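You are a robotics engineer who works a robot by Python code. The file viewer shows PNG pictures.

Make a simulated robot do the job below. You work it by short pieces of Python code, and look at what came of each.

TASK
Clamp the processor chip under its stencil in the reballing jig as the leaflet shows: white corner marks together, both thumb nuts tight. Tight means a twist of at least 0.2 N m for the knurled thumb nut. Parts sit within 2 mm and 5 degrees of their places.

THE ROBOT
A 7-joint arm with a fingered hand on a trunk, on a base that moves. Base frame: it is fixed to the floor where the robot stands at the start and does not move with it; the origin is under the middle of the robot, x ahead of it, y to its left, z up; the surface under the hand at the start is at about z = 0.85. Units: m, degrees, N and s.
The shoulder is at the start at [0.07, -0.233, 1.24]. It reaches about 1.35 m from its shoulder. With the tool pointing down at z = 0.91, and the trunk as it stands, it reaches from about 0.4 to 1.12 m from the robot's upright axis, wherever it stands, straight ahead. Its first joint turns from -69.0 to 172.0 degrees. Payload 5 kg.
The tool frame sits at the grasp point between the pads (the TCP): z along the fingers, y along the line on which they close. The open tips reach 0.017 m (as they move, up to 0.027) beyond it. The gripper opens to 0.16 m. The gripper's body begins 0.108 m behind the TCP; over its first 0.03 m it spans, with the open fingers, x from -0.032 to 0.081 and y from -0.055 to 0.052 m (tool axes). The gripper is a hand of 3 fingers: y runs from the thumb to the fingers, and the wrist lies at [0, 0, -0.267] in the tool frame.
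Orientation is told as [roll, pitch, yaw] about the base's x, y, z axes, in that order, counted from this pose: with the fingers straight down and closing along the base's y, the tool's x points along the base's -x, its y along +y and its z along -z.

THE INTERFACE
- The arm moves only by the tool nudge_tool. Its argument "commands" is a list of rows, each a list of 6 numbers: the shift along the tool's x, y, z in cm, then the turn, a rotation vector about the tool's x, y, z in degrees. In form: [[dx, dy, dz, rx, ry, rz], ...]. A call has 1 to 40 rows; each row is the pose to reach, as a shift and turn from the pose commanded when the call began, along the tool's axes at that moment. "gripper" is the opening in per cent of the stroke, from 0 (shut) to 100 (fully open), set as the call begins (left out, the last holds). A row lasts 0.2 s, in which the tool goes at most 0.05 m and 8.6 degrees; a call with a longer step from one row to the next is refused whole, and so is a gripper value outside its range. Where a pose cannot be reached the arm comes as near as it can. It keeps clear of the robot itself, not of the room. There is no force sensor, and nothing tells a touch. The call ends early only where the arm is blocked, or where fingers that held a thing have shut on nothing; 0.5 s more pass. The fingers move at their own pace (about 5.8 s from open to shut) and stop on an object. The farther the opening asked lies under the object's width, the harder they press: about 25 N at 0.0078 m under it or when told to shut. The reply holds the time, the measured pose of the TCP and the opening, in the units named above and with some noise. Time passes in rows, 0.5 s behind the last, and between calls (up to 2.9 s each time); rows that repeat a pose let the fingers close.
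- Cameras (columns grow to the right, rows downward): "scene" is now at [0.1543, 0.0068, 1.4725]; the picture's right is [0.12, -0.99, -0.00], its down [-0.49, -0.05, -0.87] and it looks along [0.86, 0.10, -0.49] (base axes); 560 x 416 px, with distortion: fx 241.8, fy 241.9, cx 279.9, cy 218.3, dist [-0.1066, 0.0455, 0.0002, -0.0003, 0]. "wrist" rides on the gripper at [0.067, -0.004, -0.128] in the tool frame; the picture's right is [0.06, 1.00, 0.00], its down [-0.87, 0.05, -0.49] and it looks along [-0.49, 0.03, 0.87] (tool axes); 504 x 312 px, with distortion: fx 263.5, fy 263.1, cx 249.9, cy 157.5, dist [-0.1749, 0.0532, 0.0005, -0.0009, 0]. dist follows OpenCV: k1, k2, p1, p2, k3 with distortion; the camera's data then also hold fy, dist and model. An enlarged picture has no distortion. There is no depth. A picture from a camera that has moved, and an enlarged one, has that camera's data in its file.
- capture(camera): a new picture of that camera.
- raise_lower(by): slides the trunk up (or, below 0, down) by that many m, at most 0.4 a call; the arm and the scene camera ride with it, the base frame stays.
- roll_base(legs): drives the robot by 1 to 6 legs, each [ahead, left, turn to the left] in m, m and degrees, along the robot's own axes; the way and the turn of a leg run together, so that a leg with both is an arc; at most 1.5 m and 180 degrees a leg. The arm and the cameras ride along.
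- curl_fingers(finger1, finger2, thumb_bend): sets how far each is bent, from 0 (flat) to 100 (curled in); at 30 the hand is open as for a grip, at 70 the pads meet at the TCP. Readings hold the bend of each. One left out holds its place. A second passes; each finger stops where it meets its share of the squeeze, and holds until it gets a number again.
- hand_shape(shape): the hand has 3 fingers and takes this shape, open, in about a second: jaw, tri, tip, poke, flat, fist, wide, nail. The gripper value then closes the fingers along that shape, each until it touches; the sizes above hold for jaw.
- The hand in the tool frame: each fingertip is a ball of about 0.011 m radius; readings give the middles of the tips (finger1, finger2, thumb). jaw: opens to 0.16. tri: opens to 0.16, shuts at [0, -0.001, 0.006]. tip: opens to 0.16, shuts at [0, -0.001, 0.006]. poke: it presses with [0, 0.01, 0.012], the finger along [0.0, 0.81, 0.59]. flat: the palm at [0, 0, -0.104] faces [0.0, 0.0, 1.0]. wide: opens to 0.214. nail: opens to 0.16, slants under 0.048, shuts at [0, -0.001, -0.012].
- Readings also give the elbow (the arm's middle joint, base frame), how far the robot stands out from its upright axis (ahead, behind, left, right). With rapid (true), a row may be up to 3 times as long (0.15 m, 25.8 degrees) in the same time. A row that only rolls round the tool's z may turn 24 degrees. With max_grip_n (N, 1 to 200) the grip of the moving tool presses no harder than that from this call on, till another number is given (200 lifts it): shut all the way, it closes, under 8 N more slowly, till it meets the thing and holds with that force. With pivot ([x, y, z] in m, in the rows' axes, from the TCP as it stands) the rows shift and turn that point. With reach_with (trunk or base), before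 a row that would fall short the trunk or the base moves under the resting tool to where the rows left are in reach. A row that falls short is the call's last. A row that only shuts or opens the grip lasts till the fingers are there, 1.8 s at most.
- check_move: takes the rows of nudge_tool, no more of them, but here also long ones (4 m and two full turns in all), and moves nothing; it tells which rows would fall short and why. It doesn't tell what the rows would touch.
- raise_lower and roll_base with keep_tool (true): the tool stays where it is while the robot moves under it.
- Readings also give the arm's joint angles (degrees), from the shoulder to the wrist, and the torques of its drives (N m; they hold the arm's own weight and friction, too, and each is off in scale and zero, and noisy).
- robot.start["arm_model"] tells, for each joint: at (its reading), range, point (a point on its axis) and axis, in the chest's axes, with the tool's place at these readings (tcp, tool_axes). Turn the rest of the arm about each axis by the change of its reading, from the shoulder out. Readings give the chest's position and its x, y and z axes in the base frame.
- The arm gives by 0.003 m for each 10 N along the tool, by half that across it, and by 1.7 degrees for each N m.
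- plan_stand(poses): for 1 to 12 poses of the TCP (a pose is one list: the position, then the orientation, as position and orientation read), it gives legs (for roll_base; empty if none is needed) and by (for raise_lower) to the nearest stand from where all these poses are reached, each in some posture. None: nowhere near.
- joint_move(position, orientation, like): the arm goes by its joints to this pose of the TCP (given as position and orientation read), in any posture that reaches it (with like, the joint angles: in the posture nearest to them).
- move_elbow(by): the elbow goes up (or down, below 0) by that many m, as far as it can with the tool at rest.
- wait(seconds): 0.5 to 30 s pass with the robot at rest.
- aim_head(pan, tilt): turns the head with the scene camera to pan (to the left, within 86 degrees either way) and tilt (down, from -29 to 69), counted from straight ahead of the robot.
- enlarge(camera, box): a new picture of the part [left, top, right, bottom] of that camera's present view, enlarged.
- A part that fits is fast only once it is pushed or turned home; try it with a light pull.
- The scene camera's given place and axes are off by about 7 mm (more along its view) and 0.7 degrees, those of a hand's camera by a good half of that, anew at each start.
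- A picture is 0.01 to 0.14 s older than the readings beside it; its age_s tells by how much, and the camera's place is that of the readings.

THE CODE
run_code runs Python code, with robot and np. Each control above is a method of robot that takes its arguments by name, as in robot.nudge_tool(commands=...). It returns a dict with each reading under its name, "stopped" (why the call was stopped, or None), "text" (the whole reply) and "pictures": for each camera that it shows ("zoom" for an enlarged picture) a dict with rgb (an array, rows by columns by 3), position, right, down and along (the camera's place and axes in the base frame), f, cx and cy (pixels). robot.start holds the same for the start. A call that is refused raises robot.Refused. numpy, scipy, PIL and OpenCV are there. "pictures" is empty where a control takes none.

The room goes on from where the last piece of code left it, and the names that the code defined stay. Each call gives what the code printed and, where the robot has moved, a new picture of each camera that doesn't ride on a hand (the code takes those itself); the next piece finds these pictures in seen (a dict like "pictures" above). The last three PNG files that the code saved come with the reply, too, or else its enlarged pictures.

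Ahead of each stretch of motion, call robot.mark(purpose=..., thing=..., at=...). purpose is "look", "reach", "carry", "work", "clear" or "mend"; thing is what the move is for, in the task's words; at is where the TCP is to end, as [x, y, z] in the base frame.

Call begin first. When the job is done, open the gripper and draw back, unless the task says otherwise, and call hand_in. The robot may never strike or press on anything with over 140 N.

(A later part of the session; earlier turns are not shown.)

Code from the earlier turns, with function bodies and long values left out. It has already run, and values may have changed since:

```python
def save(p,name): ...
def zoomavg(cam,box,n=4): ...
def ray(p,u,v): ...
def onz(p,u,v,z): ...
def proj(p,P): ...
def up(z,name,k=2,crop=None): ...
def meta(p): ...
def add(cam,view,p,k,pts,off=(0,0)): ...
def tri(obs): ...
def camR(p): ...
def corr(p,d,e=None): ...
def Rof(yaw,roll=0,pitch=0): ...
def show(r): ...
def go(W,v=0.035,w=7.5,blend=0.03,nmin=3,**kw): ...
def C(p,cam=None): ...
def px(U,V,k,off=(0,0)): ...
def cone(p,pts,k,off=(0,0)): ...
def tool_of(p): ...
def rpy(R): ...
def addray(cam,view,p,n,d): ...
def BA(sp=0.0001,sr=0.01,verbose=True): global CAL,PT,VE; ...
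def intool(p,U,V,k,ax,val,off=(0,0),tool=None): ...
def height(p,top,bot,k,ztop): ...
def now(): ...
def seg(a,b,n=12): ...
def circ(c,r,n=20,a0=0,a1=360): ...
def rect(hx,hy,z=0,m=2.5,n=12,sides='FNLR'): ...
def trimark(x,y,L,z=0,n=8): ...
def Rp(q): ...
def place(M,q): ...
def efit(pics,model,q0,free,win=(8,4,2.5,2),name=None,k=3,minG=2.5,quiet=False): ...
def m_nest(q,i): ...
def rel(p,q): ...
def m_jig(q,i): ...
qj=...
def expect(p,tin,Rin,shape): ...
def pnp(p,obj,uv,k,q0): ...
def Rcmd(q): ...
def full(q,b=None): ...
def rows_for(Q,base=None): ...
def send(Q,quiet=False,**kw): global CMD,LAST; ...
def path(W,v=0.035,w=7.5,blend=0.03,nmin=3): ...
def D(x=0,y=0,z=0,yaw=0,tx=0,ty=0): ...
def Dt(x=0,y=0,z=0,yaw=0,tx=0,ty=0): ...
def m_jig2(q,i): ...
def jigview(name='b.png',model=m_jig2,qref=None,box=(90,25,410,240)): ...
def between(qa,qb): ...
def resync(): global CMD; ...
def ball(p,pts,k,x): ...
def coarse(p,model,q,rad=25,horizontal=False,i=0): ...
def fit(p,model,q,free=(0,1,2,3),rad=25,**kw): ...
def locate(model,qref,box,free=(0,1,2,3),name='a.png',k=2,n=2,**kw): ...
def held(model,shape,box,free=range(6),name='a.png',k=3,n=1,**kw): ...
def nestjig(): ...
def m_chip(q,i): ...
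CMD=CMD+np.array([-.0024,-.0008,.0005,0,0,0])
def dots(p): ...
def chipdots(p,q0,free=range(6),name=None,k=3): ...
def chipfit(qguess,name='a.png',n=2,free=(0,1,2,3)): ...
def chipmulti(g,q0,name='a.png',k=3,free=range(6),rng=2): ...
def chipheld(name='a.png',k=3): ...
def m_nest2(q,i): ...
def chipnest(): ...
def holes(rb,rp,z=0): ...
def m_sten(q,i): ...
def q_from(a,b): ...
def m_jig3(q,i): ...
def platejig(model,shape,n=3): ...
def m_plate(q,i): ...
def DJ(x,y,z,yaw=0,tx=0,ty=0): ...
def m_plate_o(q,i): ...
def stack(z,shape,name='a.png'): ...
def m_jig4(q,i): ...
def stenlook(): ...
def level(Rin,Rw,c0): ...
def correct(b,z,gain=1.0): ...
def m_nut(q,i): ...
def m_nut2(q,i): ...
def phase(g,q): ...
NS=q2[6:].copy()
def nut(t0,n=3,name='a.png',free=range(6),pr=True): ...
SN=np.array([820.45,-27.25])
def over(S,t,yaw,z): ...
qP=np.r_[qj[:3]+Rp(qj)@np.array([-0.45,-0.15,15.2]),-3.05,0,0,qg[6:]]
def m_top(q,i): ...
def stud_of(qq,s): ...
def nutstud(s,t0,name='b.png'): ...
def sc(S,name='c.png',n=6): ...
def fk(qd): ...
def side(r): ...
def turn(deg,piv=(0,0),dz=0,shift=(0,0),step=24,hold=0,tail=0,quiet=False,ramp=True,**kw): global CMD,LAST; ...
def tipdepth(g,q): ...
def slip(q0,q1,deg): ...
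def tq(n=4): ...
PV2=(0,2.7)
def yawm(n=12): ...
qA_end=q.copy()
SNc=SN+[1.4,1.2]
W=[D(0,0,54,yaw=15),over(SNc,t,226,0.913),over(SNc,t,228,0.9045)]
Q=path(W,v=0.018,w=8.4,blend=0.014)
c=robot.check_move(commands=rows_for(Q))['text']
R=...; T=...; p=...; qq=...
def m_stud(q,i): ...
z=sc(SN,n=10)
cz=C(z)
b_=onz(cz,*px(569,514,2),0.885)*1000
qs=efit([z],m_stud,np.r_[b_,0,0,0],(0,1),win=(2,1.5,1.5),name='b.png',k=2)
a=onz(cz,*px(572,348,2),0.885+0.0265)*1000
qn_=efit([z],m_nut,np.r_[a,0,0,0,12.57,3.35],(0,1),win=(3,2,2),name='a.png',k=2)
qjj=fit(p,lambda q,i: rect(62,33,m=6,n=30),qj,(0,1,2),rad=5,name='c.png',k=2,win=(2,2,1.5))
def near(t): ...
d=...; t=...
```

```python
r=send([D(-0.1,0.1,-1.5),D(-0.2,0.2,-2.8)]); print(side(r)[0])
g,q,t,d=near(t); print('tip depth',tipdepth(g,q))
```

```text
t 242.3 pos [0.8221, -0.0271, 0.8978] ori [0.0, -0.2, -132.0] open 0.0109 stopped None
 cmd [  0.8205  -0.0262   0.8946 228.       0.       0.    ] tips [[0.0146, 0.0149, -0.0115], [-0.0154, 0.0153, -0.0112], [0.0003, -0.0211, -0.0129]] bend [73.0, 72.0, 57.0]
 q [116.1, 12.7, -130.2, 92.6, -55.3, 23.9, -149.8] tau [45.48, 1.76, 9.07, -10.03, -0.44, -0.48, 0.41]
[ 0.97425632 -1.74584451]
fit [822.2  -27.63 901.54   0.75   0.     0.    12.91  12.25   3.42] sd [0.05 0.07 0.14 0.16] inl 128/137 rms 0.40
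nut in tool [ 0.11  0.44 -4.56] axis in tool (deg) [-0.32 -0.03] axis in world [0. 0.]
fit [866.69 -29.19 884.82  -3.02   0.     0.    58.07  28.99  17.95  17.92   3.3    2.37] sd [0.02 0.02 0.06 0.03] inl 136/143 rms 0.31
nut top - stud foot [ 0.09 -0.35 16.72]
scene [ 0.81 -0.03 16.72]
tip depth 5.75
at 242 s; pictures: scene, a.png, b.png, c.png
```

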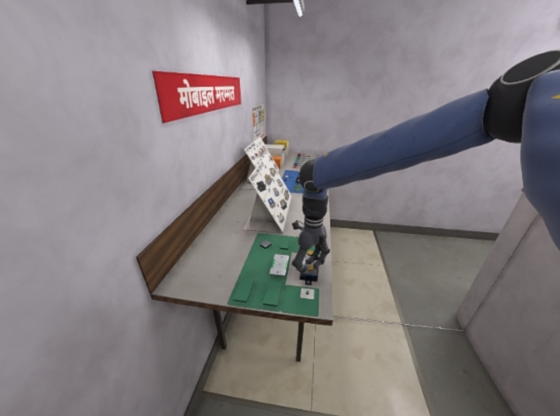

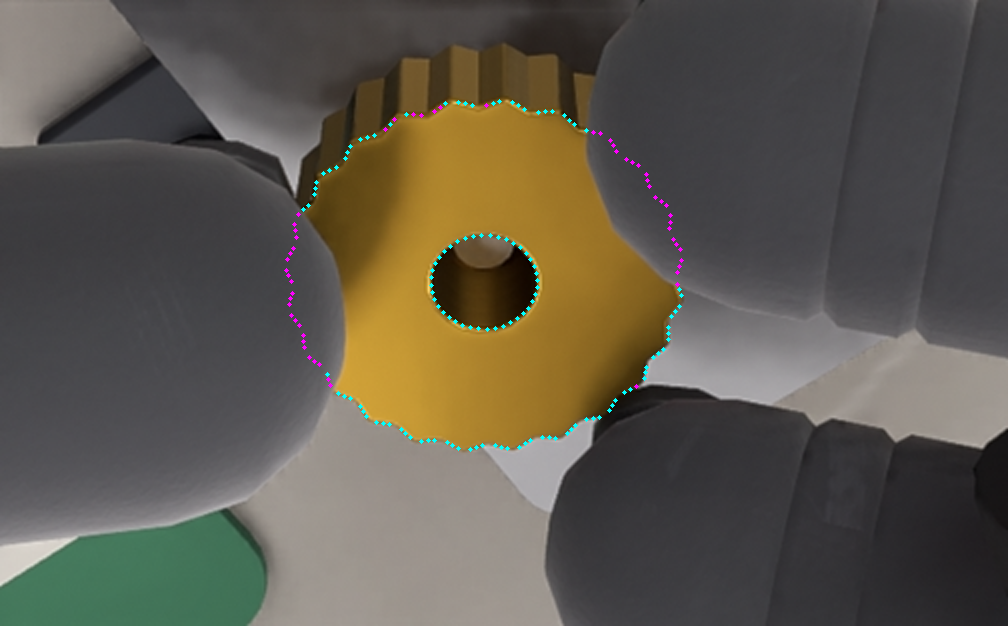

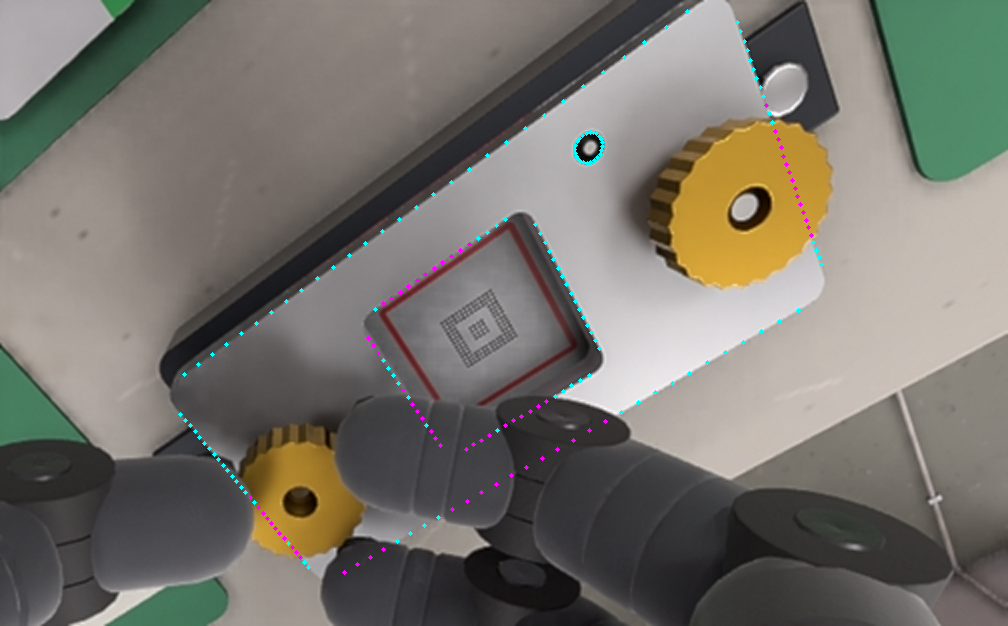

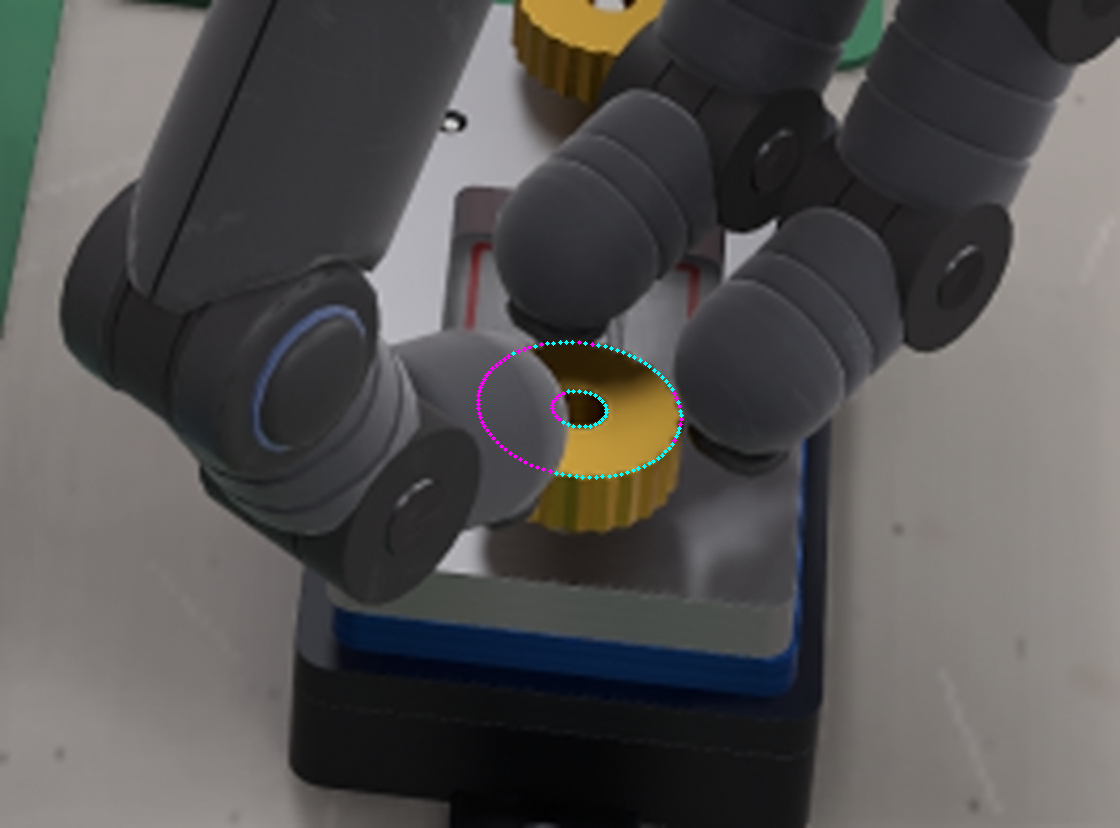

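```python
robot.mark(purpose='work',thing='second thumb nut',at=[0.8205,-0.0273,0.886])
q0=q; r=turn(320,(0.1,0.7),dz=-0.6,shift=(0,0.2))
g,q,t=nut(t,free=(0,1,2,3)); print('tip depth',tipdepth(g,q),'slip',slip(q0,q,320))
PV=(0,1.6)
def pivw(pv): return (CMD[:3]+Rof(CMD[3])@np.r_[pv[:2],0]/1000)[:2]*1000
SNc=pivw((0.1,0.7)); print(SNc)
if tipdepth(g,q)<5.3 and not r['stopped']:
    r=turn(-330,PV,dz=1.2,shift=SNc-pivw(PV),hold=2,gripper=14)
    g,q,t=nut([0,1.5,-6.7],free=(0,1,2,3),name='b.png'); print('tip depth',tipdepth(g,q))
```

```text
t 246.0 pos [0.8216, -0.0273, 0.8981] ori [-0.2, 0.1, -92.2] open 0.0102 stopped None
 cmd [  0.8204  -0.0264   0.8952 -92.       0.       0.    ] tips [[0.0158, 0.0144, -0.0112], [-0.0154, 0.0153, -0.0112], [0.0001, -0.0204, -0.0121]] bend [72.0, 72.0, 57.0]
 q [101.4, 19.8, -105.3, 89.2, -78.7, 10.7, 161.3] tau [49.73, 2.88, 12.53, -4.82, -1.07, -0.92, 0.49]
 side [ 1.6 -4. ] room [10.0, -350.0]
fit [822.07 -26.77 900.99  -3.96   0.     0.    12.91  12.25   3.42] sd [0.01 0.06 0.1  0.12] inl 126/139 rms 0.37
nut in tool [ 0.37  0.54 -4.63] axis in tool (deg) [-0.06 -0.18] axis in world [ 0. -0.]
tip depth 4.8 slip 0.3
[821.07030604 -26.35413593]
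t 250.9 pos [0.8203, -0.0265, 0.8953] ori [0.2, -0.1, -121.8] open 0.0224 stopped None
 cmd [  0.8197  -0.0255   0.894  238.       0.       0.    ] tips [[0.0146, 0.0214, -0.0113], [-0.0146, 0.0215, -0.0116], [0.0, -0.0244, -0.0125]] bend [70.0, 70.0, 55.0]
 q [124.6, 4.2, -147.0, 95.2, -34.3, 29.9, -149.9] tau [46.95, 5.04, 7.02, -13.57, 0.07, -0.02, 0.41]
 side [-0.4  0. ] room [340.0, -20.0]
fit [820.84 -28.06 900.61  -4.1    0.     0.    12.91  12.25   3.42] sd [0.02 0.04 0.07 0.08] inl 180/184 rms 0.35
nut in tool [ 0.26  1.94 -6.22] axis in tool (deg) [-0.14  0.21] axis in world [ 0. -0.]
tip depth 4.85
at 251 s; pictures: scene, a.png, b.png
```

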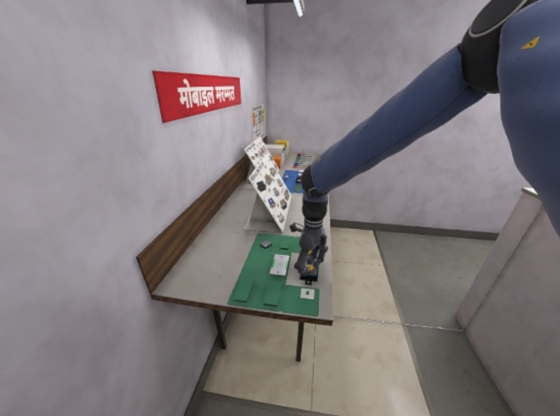

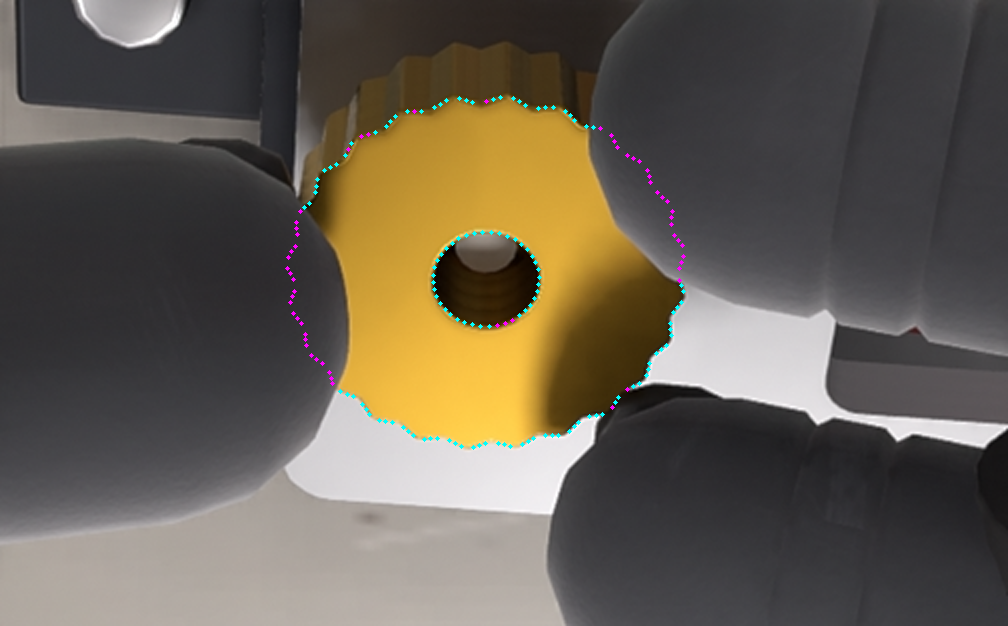

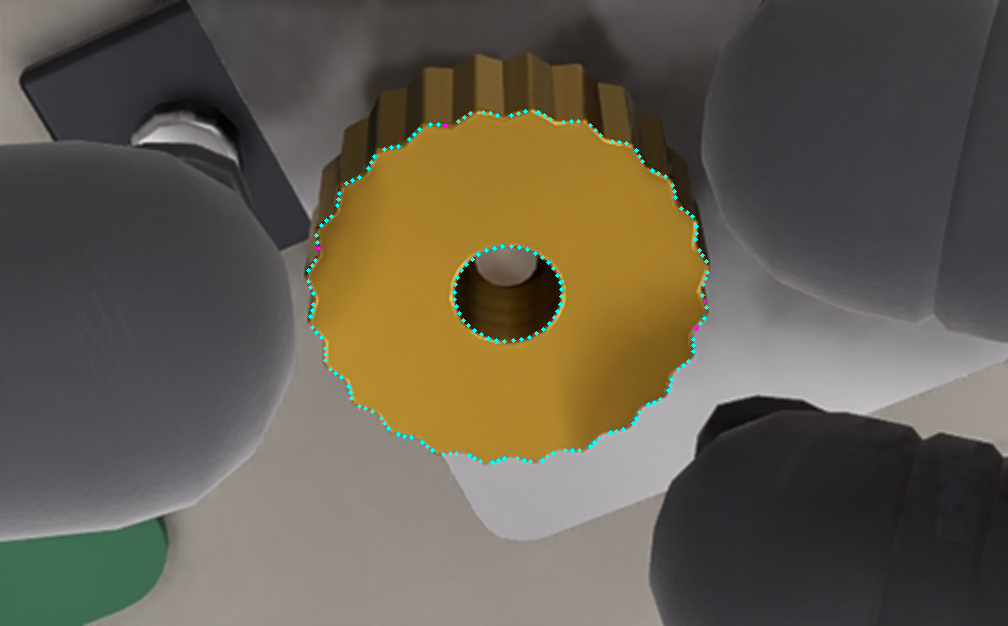

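```python
for k in range(3):
    q0=q; r=turn(330,PV,dz=0.92,shift=(0,0.35),hold=4,gripper=0,max_grip_n=15)
    g,q,t=nut(t,free=(0,1,2,3)); s=slip(q0,q,330); print('tip depth',tipdepth(g,q),'slip',s)
    if r['stopped'] or abs(s)>4 or r['joint torques'][6]>0.6 or k==2: break
    r=turn(-330,PV,shift=(0,-0.35),hold=2,gripper=14)
    g,q,t=nut([0,1.5,-6.5],free=(0,1,2,3),name='b.png')
    if r['stopped'] or np.hypot(t[0]-PV[0],t[1]-PV[1])>1.6: break
```

```text
t 256.0 pos [0.8201, -0.0277, 0.8933] ori [-0.1, -0.2, -92.2] open 0.0138 stopped None
 cmd [  0.8195  -0.0259   0.8931 -92.       0.       0.    ] tips [[0.0156, 0.0174, -0.0107], [-0.0143, 0.0162, -0.0127], [0.0, -0.0193, -0.0139]] bend [72.0, 72.0, 57.0]
 q [102.3, 19.4, -107.3, 89.6, -77.1, 11.5, 162.0] tau [47.42, -0.42, 12.52, -3.63, 0.2, -0.15, 0.25]
 side [0.2 0.3] room [10.0, -350.0]
fit [821.75 -28.   900.88  -3.29   0.     0.    12.91  12.25   3.42] sd [0.02 0.07 0.12 0.12] inl 130/143 rms 0.39
nut in tool [ 0.65  1.75 -6.93] axis in tool (deg) [-0.14 -0.08] axis in world [ 0. -0.]
tip depth 3.9 slip 0.8
t 260.8 pos [0.8207, -0.0272, 0.893] ori [0.0, 0.0, -122.0] open 0.0217 stopped None
 cmd [  0.8197  -0.0255   0.8931 238.       0.       0.    ] tips [[0.0146, 0.0211, -0.0111], [-0.0145, 0.0222, -0.0116], [0.0001, -0.024, -0.0134]] bend [70.0, 70.0, 55.0]
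 q [124.3, 4.4, -146.7, 95.0, -34.6, 29.8, -150.0] tau [46.97, 3.62, 7.17, -13.78, -0.07, -0.13, 0.37]
 side [-0.  -0.4] room [340.0, -20.0]
fit [821.36 -26.81 899.91  -3.29   0.     0.    12.91  12.25   3.42] sd [0.02 0.05 0.09 0.1 ] inl 180/184 rms 0.39
nut in tool [ 0.72  1.18 -7.28] axis in tool (deg) [-0.12 -0.04] axis in world [ 0. -0.]
t 265.9 pos [0.8204, -0.0273, 0.8926] ori [-0.1, 0.1, -92.3] open 0.0122 stopped None
 cmd [  0.8195  -0.0259   0.8922 -92.       0.       0.    ] tips [[0.015, 0.0154, -0.0105], [-0.0148, 0.0158, -0.0106], [0.0004, -0.0205, -0.0133]] bend [72.0, 72.0, 57.0]
 q [102.3, 19.4, -107.5, 89.6, -76.7, 11.5, 162.0] tau [47.51, -1.18, 12.8, -4.97, 0.24, -0.75, 0.3]
 side [ 2.3 -0.4] room [10.0, -350.0]
fit [821.26 -26.65 899.63  -2.78   0.     0.    12.91  12.25   3.42] sd [0.01 0.06 0.1  0.11] inl 124/142 rms 0.37
nut in tool [ 0.58  1.55 -7.21] axis in tool (deg) [ 0.06 -0.13] axis in world [ 0. -0.]
tip depth 2.95 slip 0.5
t 270.6 pos [0.8203, -0.0269, 0.8939] ori [0.0, 0.1, -121.5] open 0.0227 stopped None
 cmd [  0.8197  -0.0255   0.8922 238.       0.       0.    ] tips [[0.0152, 0.0217, -0.0122], [-0.014, 0.0225, -0.0103], [0.0002, -0.023, -0.0133]] bend [70.0, 70.0, 55.0]
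 q [124.3, 4.4, -146.7, 95.0, -34.6, 29.8, -150.3] tau [47.87, 3.65, 7.16, -13.71, -0.06, -0.05, 0.46]
 side [-0.3 -0.4] room [340.0, -20.0]
fit [820.89 -27.52 898.94  -2.94   0.     0.    12.91  12.25   3.42] sd [0.02 0.04 0.08 0.09] inl 180/184 rms 0.37
nut in tool [-0.    1.75 -6.72] axis in tool (deg) [-0.19 -0.01] axis in world [ 0. -0.]
t 275.9 pos [0.8202, -0.0274, 0.8936] ori [-0.4, -0.1, -92.1] open 0.0122 stopped None
 cmd [  0.8195  -0.0259   0.8912 -92.       0.       0.    ] tips [[0.0154, 0.0167, -0.0108], [-0.0142, 0.0173, -0.0114], [0.0002, -0.0198, -0.0131]] bend [72.0, 72.0, 57.0]
 q [102.4, 19.4, -107.5, 89.6, -76.8, 11.8, 161.9] tau [49.13, 0.08, 13.04, -3.71, -0.25, -0.01, 0.45]
 side [-0.7 -0.7] room [10.0, -350.0]
fit [822.18 -26.73 899.08  -2.61   0.     0.    12.91  12.25   3.42] sd [0.01 0.06 0.1  0.11] inl 125/143 rms 0.34
nut in tool [ 0.03  1.5  -6.47] axis in tool (deg) [-0.11 -0.21] axis in world [ 0. -0.]
tip depth 2.0 slip 0.3
at 276 s; pictures: scene, b.png, a.png
```

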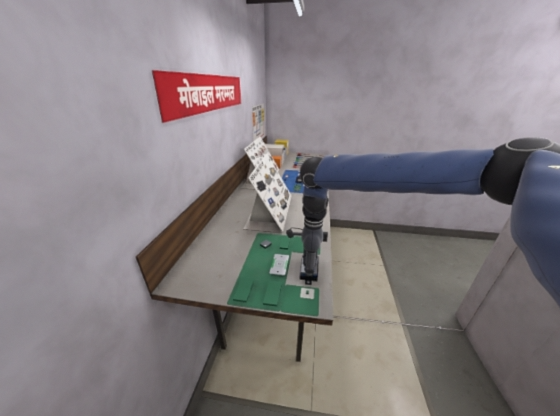

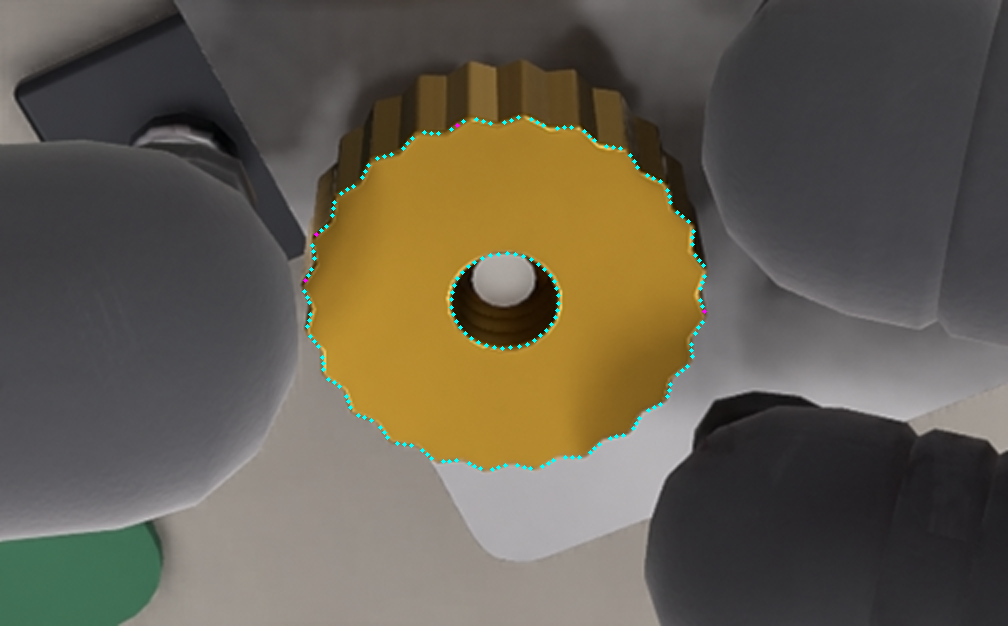

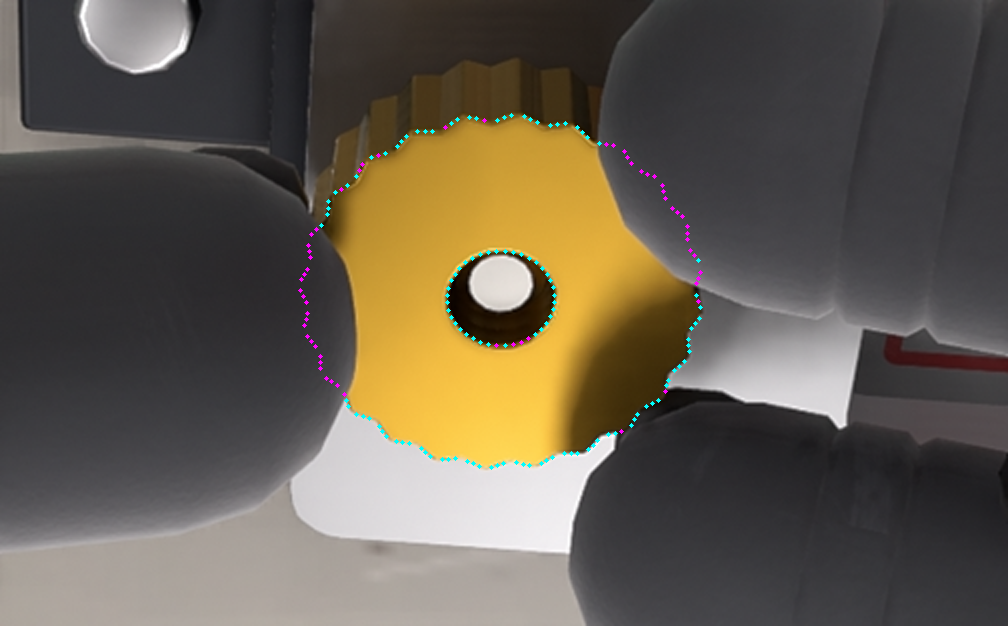

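```python
r=turn(-330,PV2,dz=4.7,shift=SNc-pivw(PV2),hold=3,gripper=17)
g,q,t=nut([0,2.7,-11.5],free=(0,1,2,3),name='b.png'); print('tip depth',tipdepth(g,q))
if not r['stopped'] and np.hypot(t[0]-PV2[0],t[1]-PV2[1])<1.6 and -12.6<t[2]<-10.5:
    q0=q; r=turn(215,PV2,dz=0.6,hold=5,step=22,tail=1,gripper=0,max_grip_n=25)
    g,q,t=nut(t,free=(0,1,2,3)); print('tip depth',tipdepth(g,q),'slip',slip(q0,q,215),'lag',yawm()-CMD[3])
```

```text
t 281.1 pos [0.8182, -0.0265, 0.8869] ori [0.1, -0.1, -121.9] open 0.0253 stopped None
 cmd [  0.8188  -0.0249   0.8865 238.       0.       0.    ] tips [[0.014, 0.0231, -0.0111], [-0.0152, 0.0239, -0.0108], [0.0, -0.0267, -0.0128]] bend [68.0, 68.0, 53.0]
 q [124.0, 4.2, -147.0, 95.2, -34.1, 29.3, -149.8] tau [47.78, 4.57, 7.23, -12.91, 0.03, -0.14, 0.4]
 side [ 0.  -0.1] room [340.0, -20.0]
fit [822.37 -26.92 898.64  -3.03   0.     0.    12.91  12.25   3.42] sd [0.01 0.03 0.05 0.06] inl 181/184 rms 0.31
nut in tool [  0.72   3.16 -12.02] axis in tool (deg) [-0.17  0.2 ] axis in world [ 0. -0.]
tip depth 2.05
t 285.5 pos [0.823, -0.0303, 0.8874] ori [0.0, -0.2, 23.2] open 0.0126 stopped None
 cmd [ 0.8221 -0.0288  0.8859 23.      0.      0.    ] tips [[0.0153, 0.0161, -0.0127], [-0.0146, 0.0159, -0.012], [0.0004, -0.0183, -0.0137]] bend [72.0, 72.0, 57.0]
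 q [105.5, 18.5, -113.4, 90.5, -71.5, 13.9, 48.1] tau [52.12, -1.09, 14.03, -7.32, 0.37, -0.56, 0.59]
 side [1.8 0.3] room [120.0, -230.0]
fit [820.9  -26.65 897.28  -3.36   0.     0.    12.91  12.25   3.42] sd [0.06 0.03 0.11 0.13] inl 95/117 rms 0.40
nut in tool [  0.38   3.38 -11.93] axis in tool (deg) [-0.4  -0.08] axis in world [ 0. -0.]
tip depth 1.5 slip 4.7 lag 0.24711706917006282
at 286 s; pictures: scene, b.png, a.png
```

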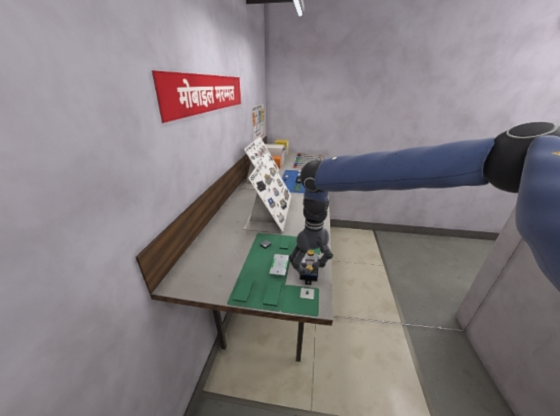

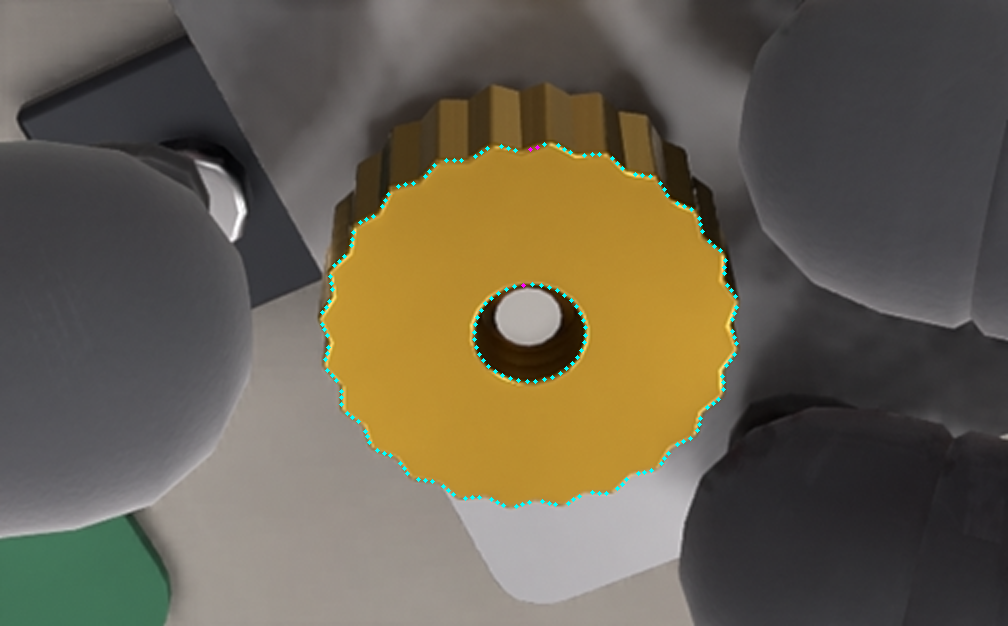

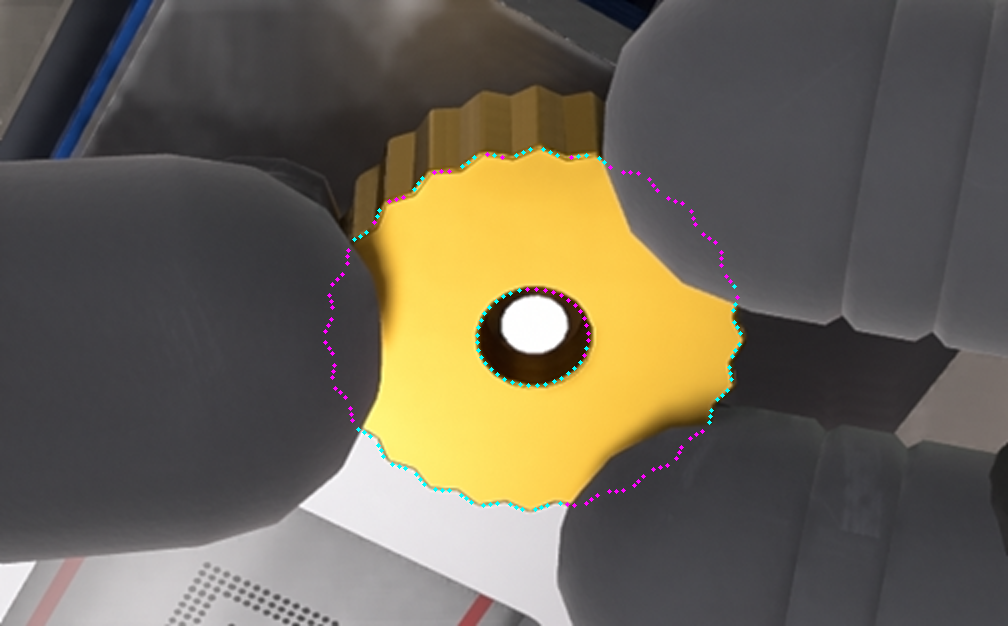

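```python
q0=q.copy()
r=turn(40,(0,3.0),shift=(-0.3,0),step=5.1,tail=1,ramp=False,gripper=0,max_grip_n=30)
print('lag',yawm()-CMD[3])
tq(3); y0=yawm(); print('lag',y0-CMD[3]); g,q,t=nut(t,free=(0,1,2,3),n=4); print('nut turned (mod 15)',round((q0[3]-q[3]+2)%15-2,1),'tip',tipdepth(g,q))
```

```text
t 287.5 pos [0.8194, -0.0298, 0.8869] ori [-0.4, -0.4, -16.4] open 0.012 stopped None
 cmd [  0.8198  -0.0289   0.8859 -17.       0.       0.    ] tips [[0.015, 0.0153, -0.0122], [-0.0141, 0.0171, -0.0118], [0.0004, -0.0183, -0.0137]] bend [73.0, 72.0, 58.0]
 q [106.8, 17.8, -115.4, 90.9, -70.2, 15.0, 88.6] tau [53.03, 2.38, 12.78, -10.6, -0.35, -1.89, 0.72]
 side [ 5.9 -3.2] room [80.0, -270.0]
lag 0.5967879554974864
tau7 [0.85 0.88 0.87] mean-free 0.457 mean [ 50.84   2.32  12.6  -10.13  -0.3   -1.45   0.87] side [ 4.5 -2.5] yaw [-16.5, -16.5, -16.5]
lag 0.39741361080513826
fit [820.8  -26.65 897.2   -1.31   0.     0.    12.91  12.25   3.42] sd [0.06 0.02 0.1  0.12] inl 114/121 rms 0.37
nut in tool [ -0.43   3.4  -12.22] axis in tool (deg) [-0.27 -0.26] axis in world [ 0. -0.]
nut turned (mod 15) 13.0 tip 1.4
at 289 s; pictures: scene, a.png
```

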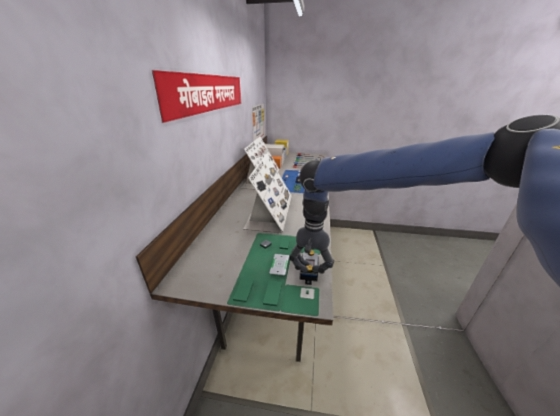

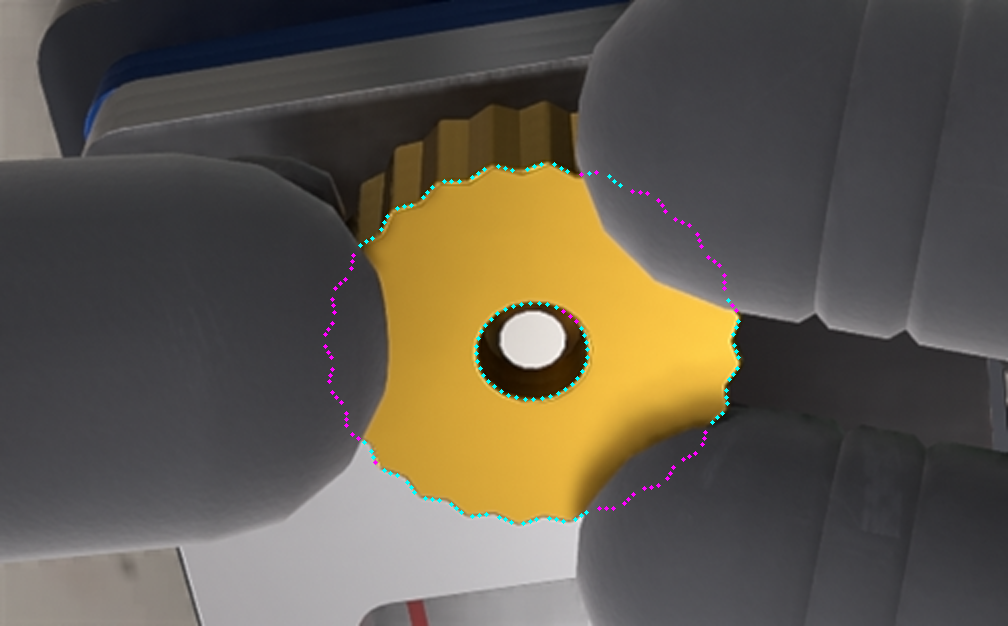

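```python
q0=q.copy()
r=turn(18,(0,3.0),shift=(-0.3,0.2),step=4.6,tail=1,ramp=False)
print('lag',yawm()-CMD[3])
tq(2); y0=yawm(); print('lag',y0-CMD[3]); g,q,t=nut(t,free=(0,1,2,3),n=4); print('nut turned (mod 15)',round((q0[3]-q[3]+2)%15-2,1),'tip',tipdepth(g,q))
```

```text
t 290.1 pos [0.8173, -0.0295, 0.8863] ori [-0.3, -0.2, -34.1] open 0.012 stopped None
 cmd [  0.8186  -0.0283   0.8859 -35.       0.       0.    ] tips [[0.0151, 0.0142, -0.0121], [-0.0154, 0.018, -0.0121], [0.0004, -0.0183, -0.0137]] bend [73.0, 72.0, 58.0]
 q [105.5, 18.3, -113.3, 90.7, -72.0, 14.1, 105.6] tau [51.82, 1.12, 13.53, -8.55, -0.33, -1.25, 0.96]
 side [ 3.6 -2.4] room [70.0, -290.0]
lag 0.9515362316373057
tau7 [0.89 0.94] mean-free 0.505 mean [51.94  1.78 13.55 -8.48 -0.12 -0.87  0.92] side [ 2.6 -1.4] yaw [-33.9, -33.9]
lag 1.0255184613586223
fit [821.93 -26.58 896.43   1.93   0.     0.    12.91  12.25   3.42] sd [0.04 0.03 0.08 0.1 ] inl 110/117 rms 0.32
nut in tool [ -0.99   3.37 -12.27] axis in tool (deg) [-0.18 -0.41] axis in world [0. 0.]
nut turned (mod 15) 11.8 tip 1.35
at 291 s; pictures: scene, a.png
```

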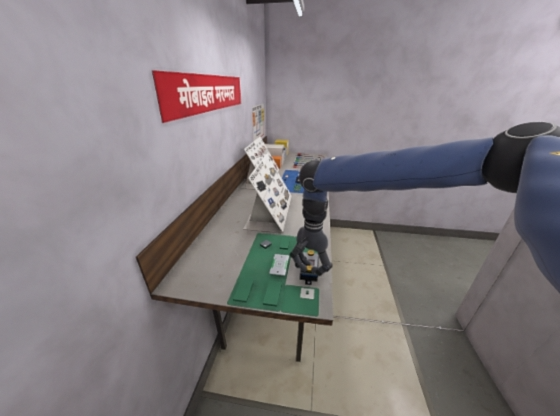

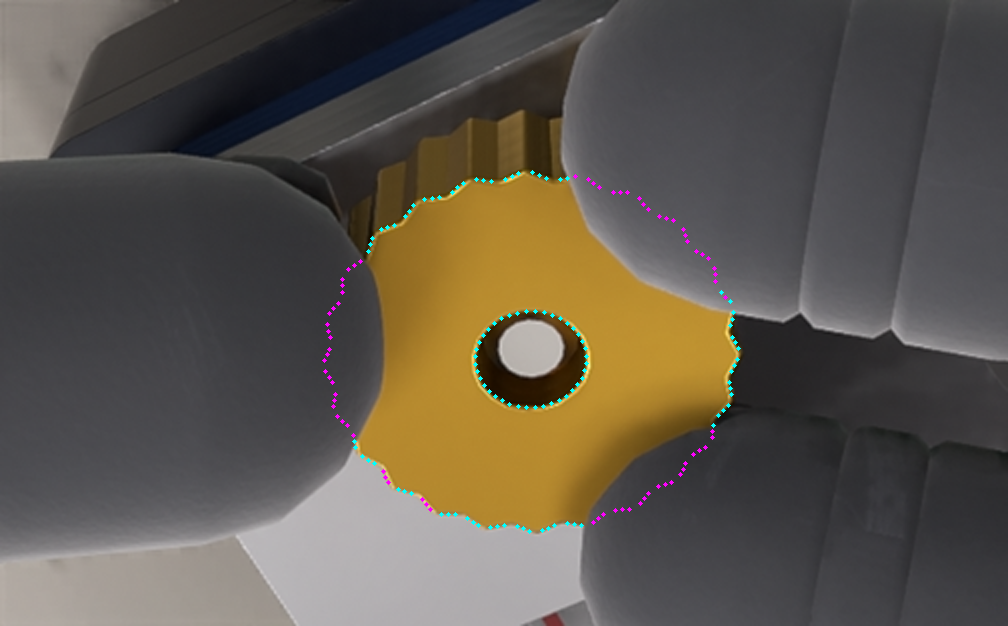

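```python
robot.mark(purpose='clear',thing='second thumb nut',at=[0.82,-0.028,0.99])
r=send([CMD.copy()]*2,gripper=19); print('spring back N m',(y0-yawm())/1.7)
g,q,t=nut(t,free=(0,1,2,3),n=3,name=None); qB_end=q.copy()
r=go([D(0,0,105)],v=0.025,gripper=60)
p=zoomavg('wrist',[0,0,504,312],1); uv=proj(C(p),qP[:3]/1000)[0]; print(uv)
p=zoomavg('wrist',[int(uv[0])-125,max(0,int(uv[1])-80),int(uv[0])+125,max(0,int(uv[1])-80)+155],4); up(p,'a.png',2)
z=zoomavg('scene',[288,245,334,287],6); up(z,'b.png',2)
z2=zoomavg('scene',[220,225,330,320],3); up(z2,'c.png',2)
qq=fit(p,m_top,qP,(0,1,2,3),rad=8,win=(3,2,2,1.5))
for qe in (qA_end,qB_end):
    u=proj(C(zoomavg('wrist',[0,0,504,312],1)),qe[:3]/1000)[0]
    gg=zoomavg('wrist',[int(u[0])-40,max(0,int(u[1])-25),int(u[0])+40,max(0,int(u[1])-25)+50],4)
    q_=fit(gg,m_nut,np.r_[qe[:3],0,0,0,12.57,3.35],(0,1),rad=35,win=(5,4,3),quiet=True)
    q_=efit([gg],m_nut2,np.r_[q_[:3],phase(gg,q_),0,0,NS],(0,1,2,3),win=(4,3,2,2)); print('phase at release',qe[3].round(1),'now',q_[3].round(1))
```

```text
t 292.5 pos [0.8194, -0.0307, 0.8876] ori [-0.3, 0.1, -35.1] open 0.031 stopped None
 cmd [  0.8186  -0.0283   0.8859 -35.       0.       0.    ] tips [[0.015, 0.0257, -0.0119], [-0.0153, 0.0261, -0.0123], [-0.0005, -0.0268, -0.0138]] bend [67.0, 67.0, 53.0]
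 q [105.4, 18.5, -113.1, 90.7, -72.1, 14.1, 106.6] tau [49.37, -1.66, 13.37, -6.02, 0.06, 0.07, 0.38]
spring back N m 0.7049363984547216
fit [821.51 -26.55 897.11   2.75   0.     0.    12.91  12.25   3.42] sd [0.03 0.02 0.07 0.09] inl 169/183 rms 0.32
nut in tool [ -0.28   4.18 -11.65] axis in tool (deg) [-0.08 -0.29] axis in world [0. 0.]
t 294.5 pos [0.8189, -0.0282, 0.9926] ori [-0.2, -0.1, -35.1] open 0.0951 stopped None
 cmd [  0.8186  -0.0283   0.9909 -35.       0.       0.    ] tips [[0.0154, 0.0584, 0.0066], [-0.0149, 0.0584, 0.0069], [0.0, -0.0593, 0.0048]] bend [46.0, 46.0, 46.0]
 q [116.3, 17.0, -117.5, 91.6, -70.2, 24.2, 107.8] tau [48.31, -1.15, 12.82, -10.16, -0.04, -0.03, 0.45]
[268.72488433 136.69463452]
fit [866.44 -28.17 885.29  -3.07   0.     0.    58.07  28.99  17.95  17.92   3.3    2.37] sd [0.03 0.02 0.07 0.03] inl 193/195 rms 0.21
fit [911.7  -30.7  898.7    4.11   0.     0.    12.91  12.25   3.42] sd [0.13 0.04 0.2  0.13] inl 171/184 rms 0.35
phase at release 3.5 now 4.1
fit [821.98 -26.25 898.7    3.1    0.     0.    12.91  12.25   3.42] sd [0.05 0.03 0.19 0.11] inl 163/184 rms 0.39
phase at release 2.8 now 3.1
at 294 s; pictures: scene, a.png, b.png, c.png
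```

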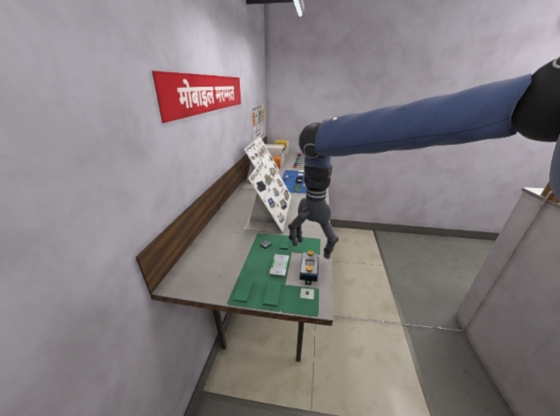

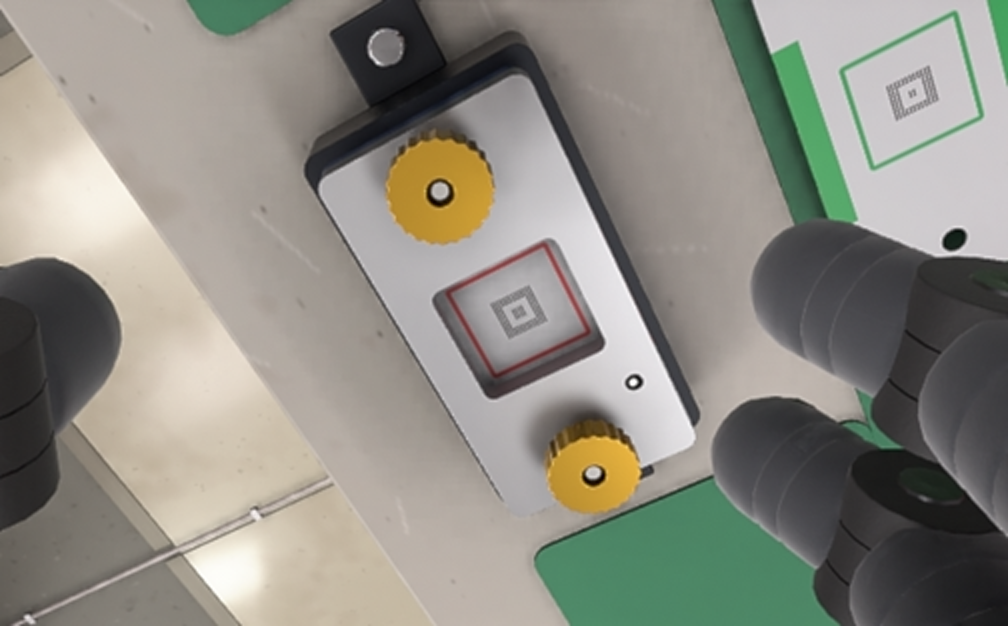

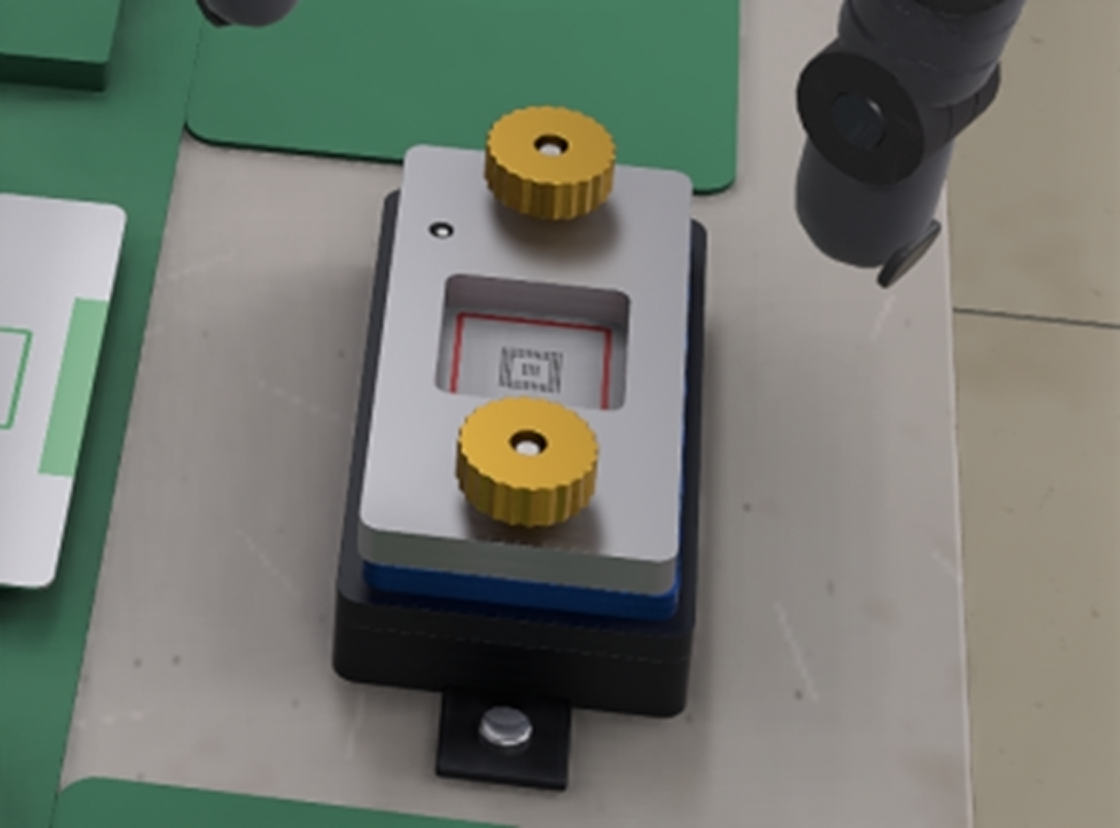

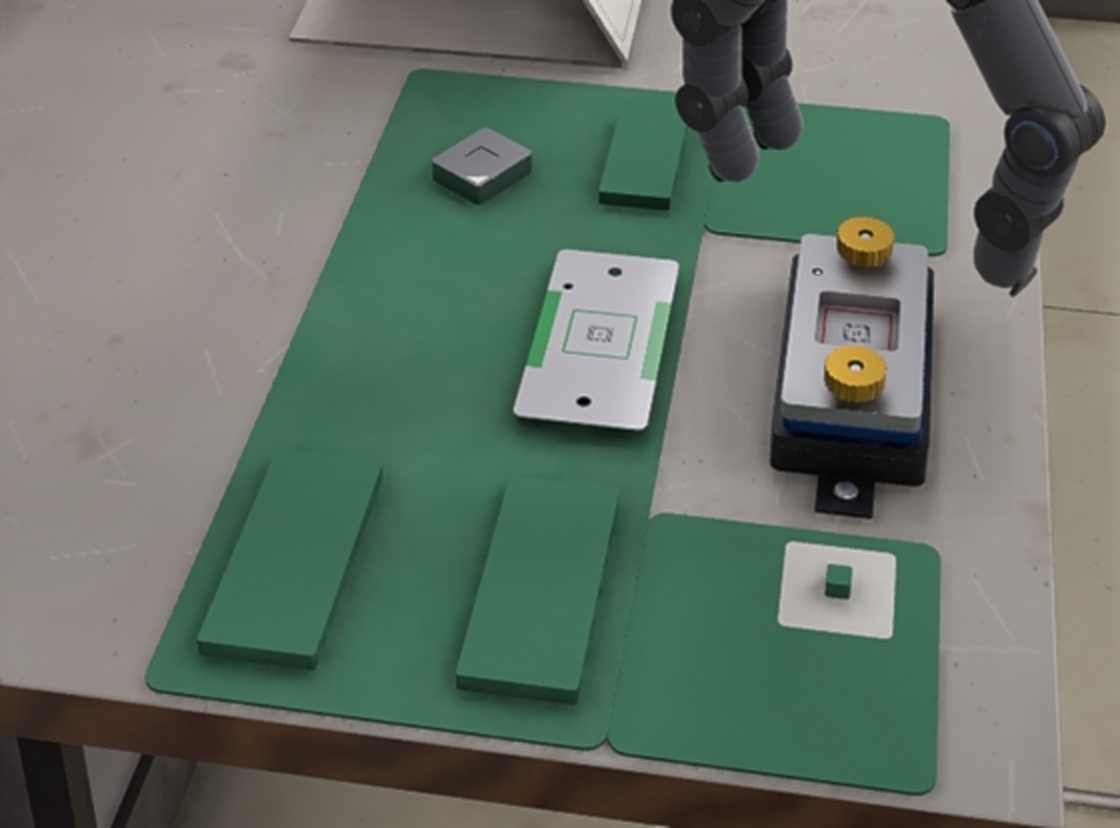

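Request:
hand_in()

```text
Handed in.
```

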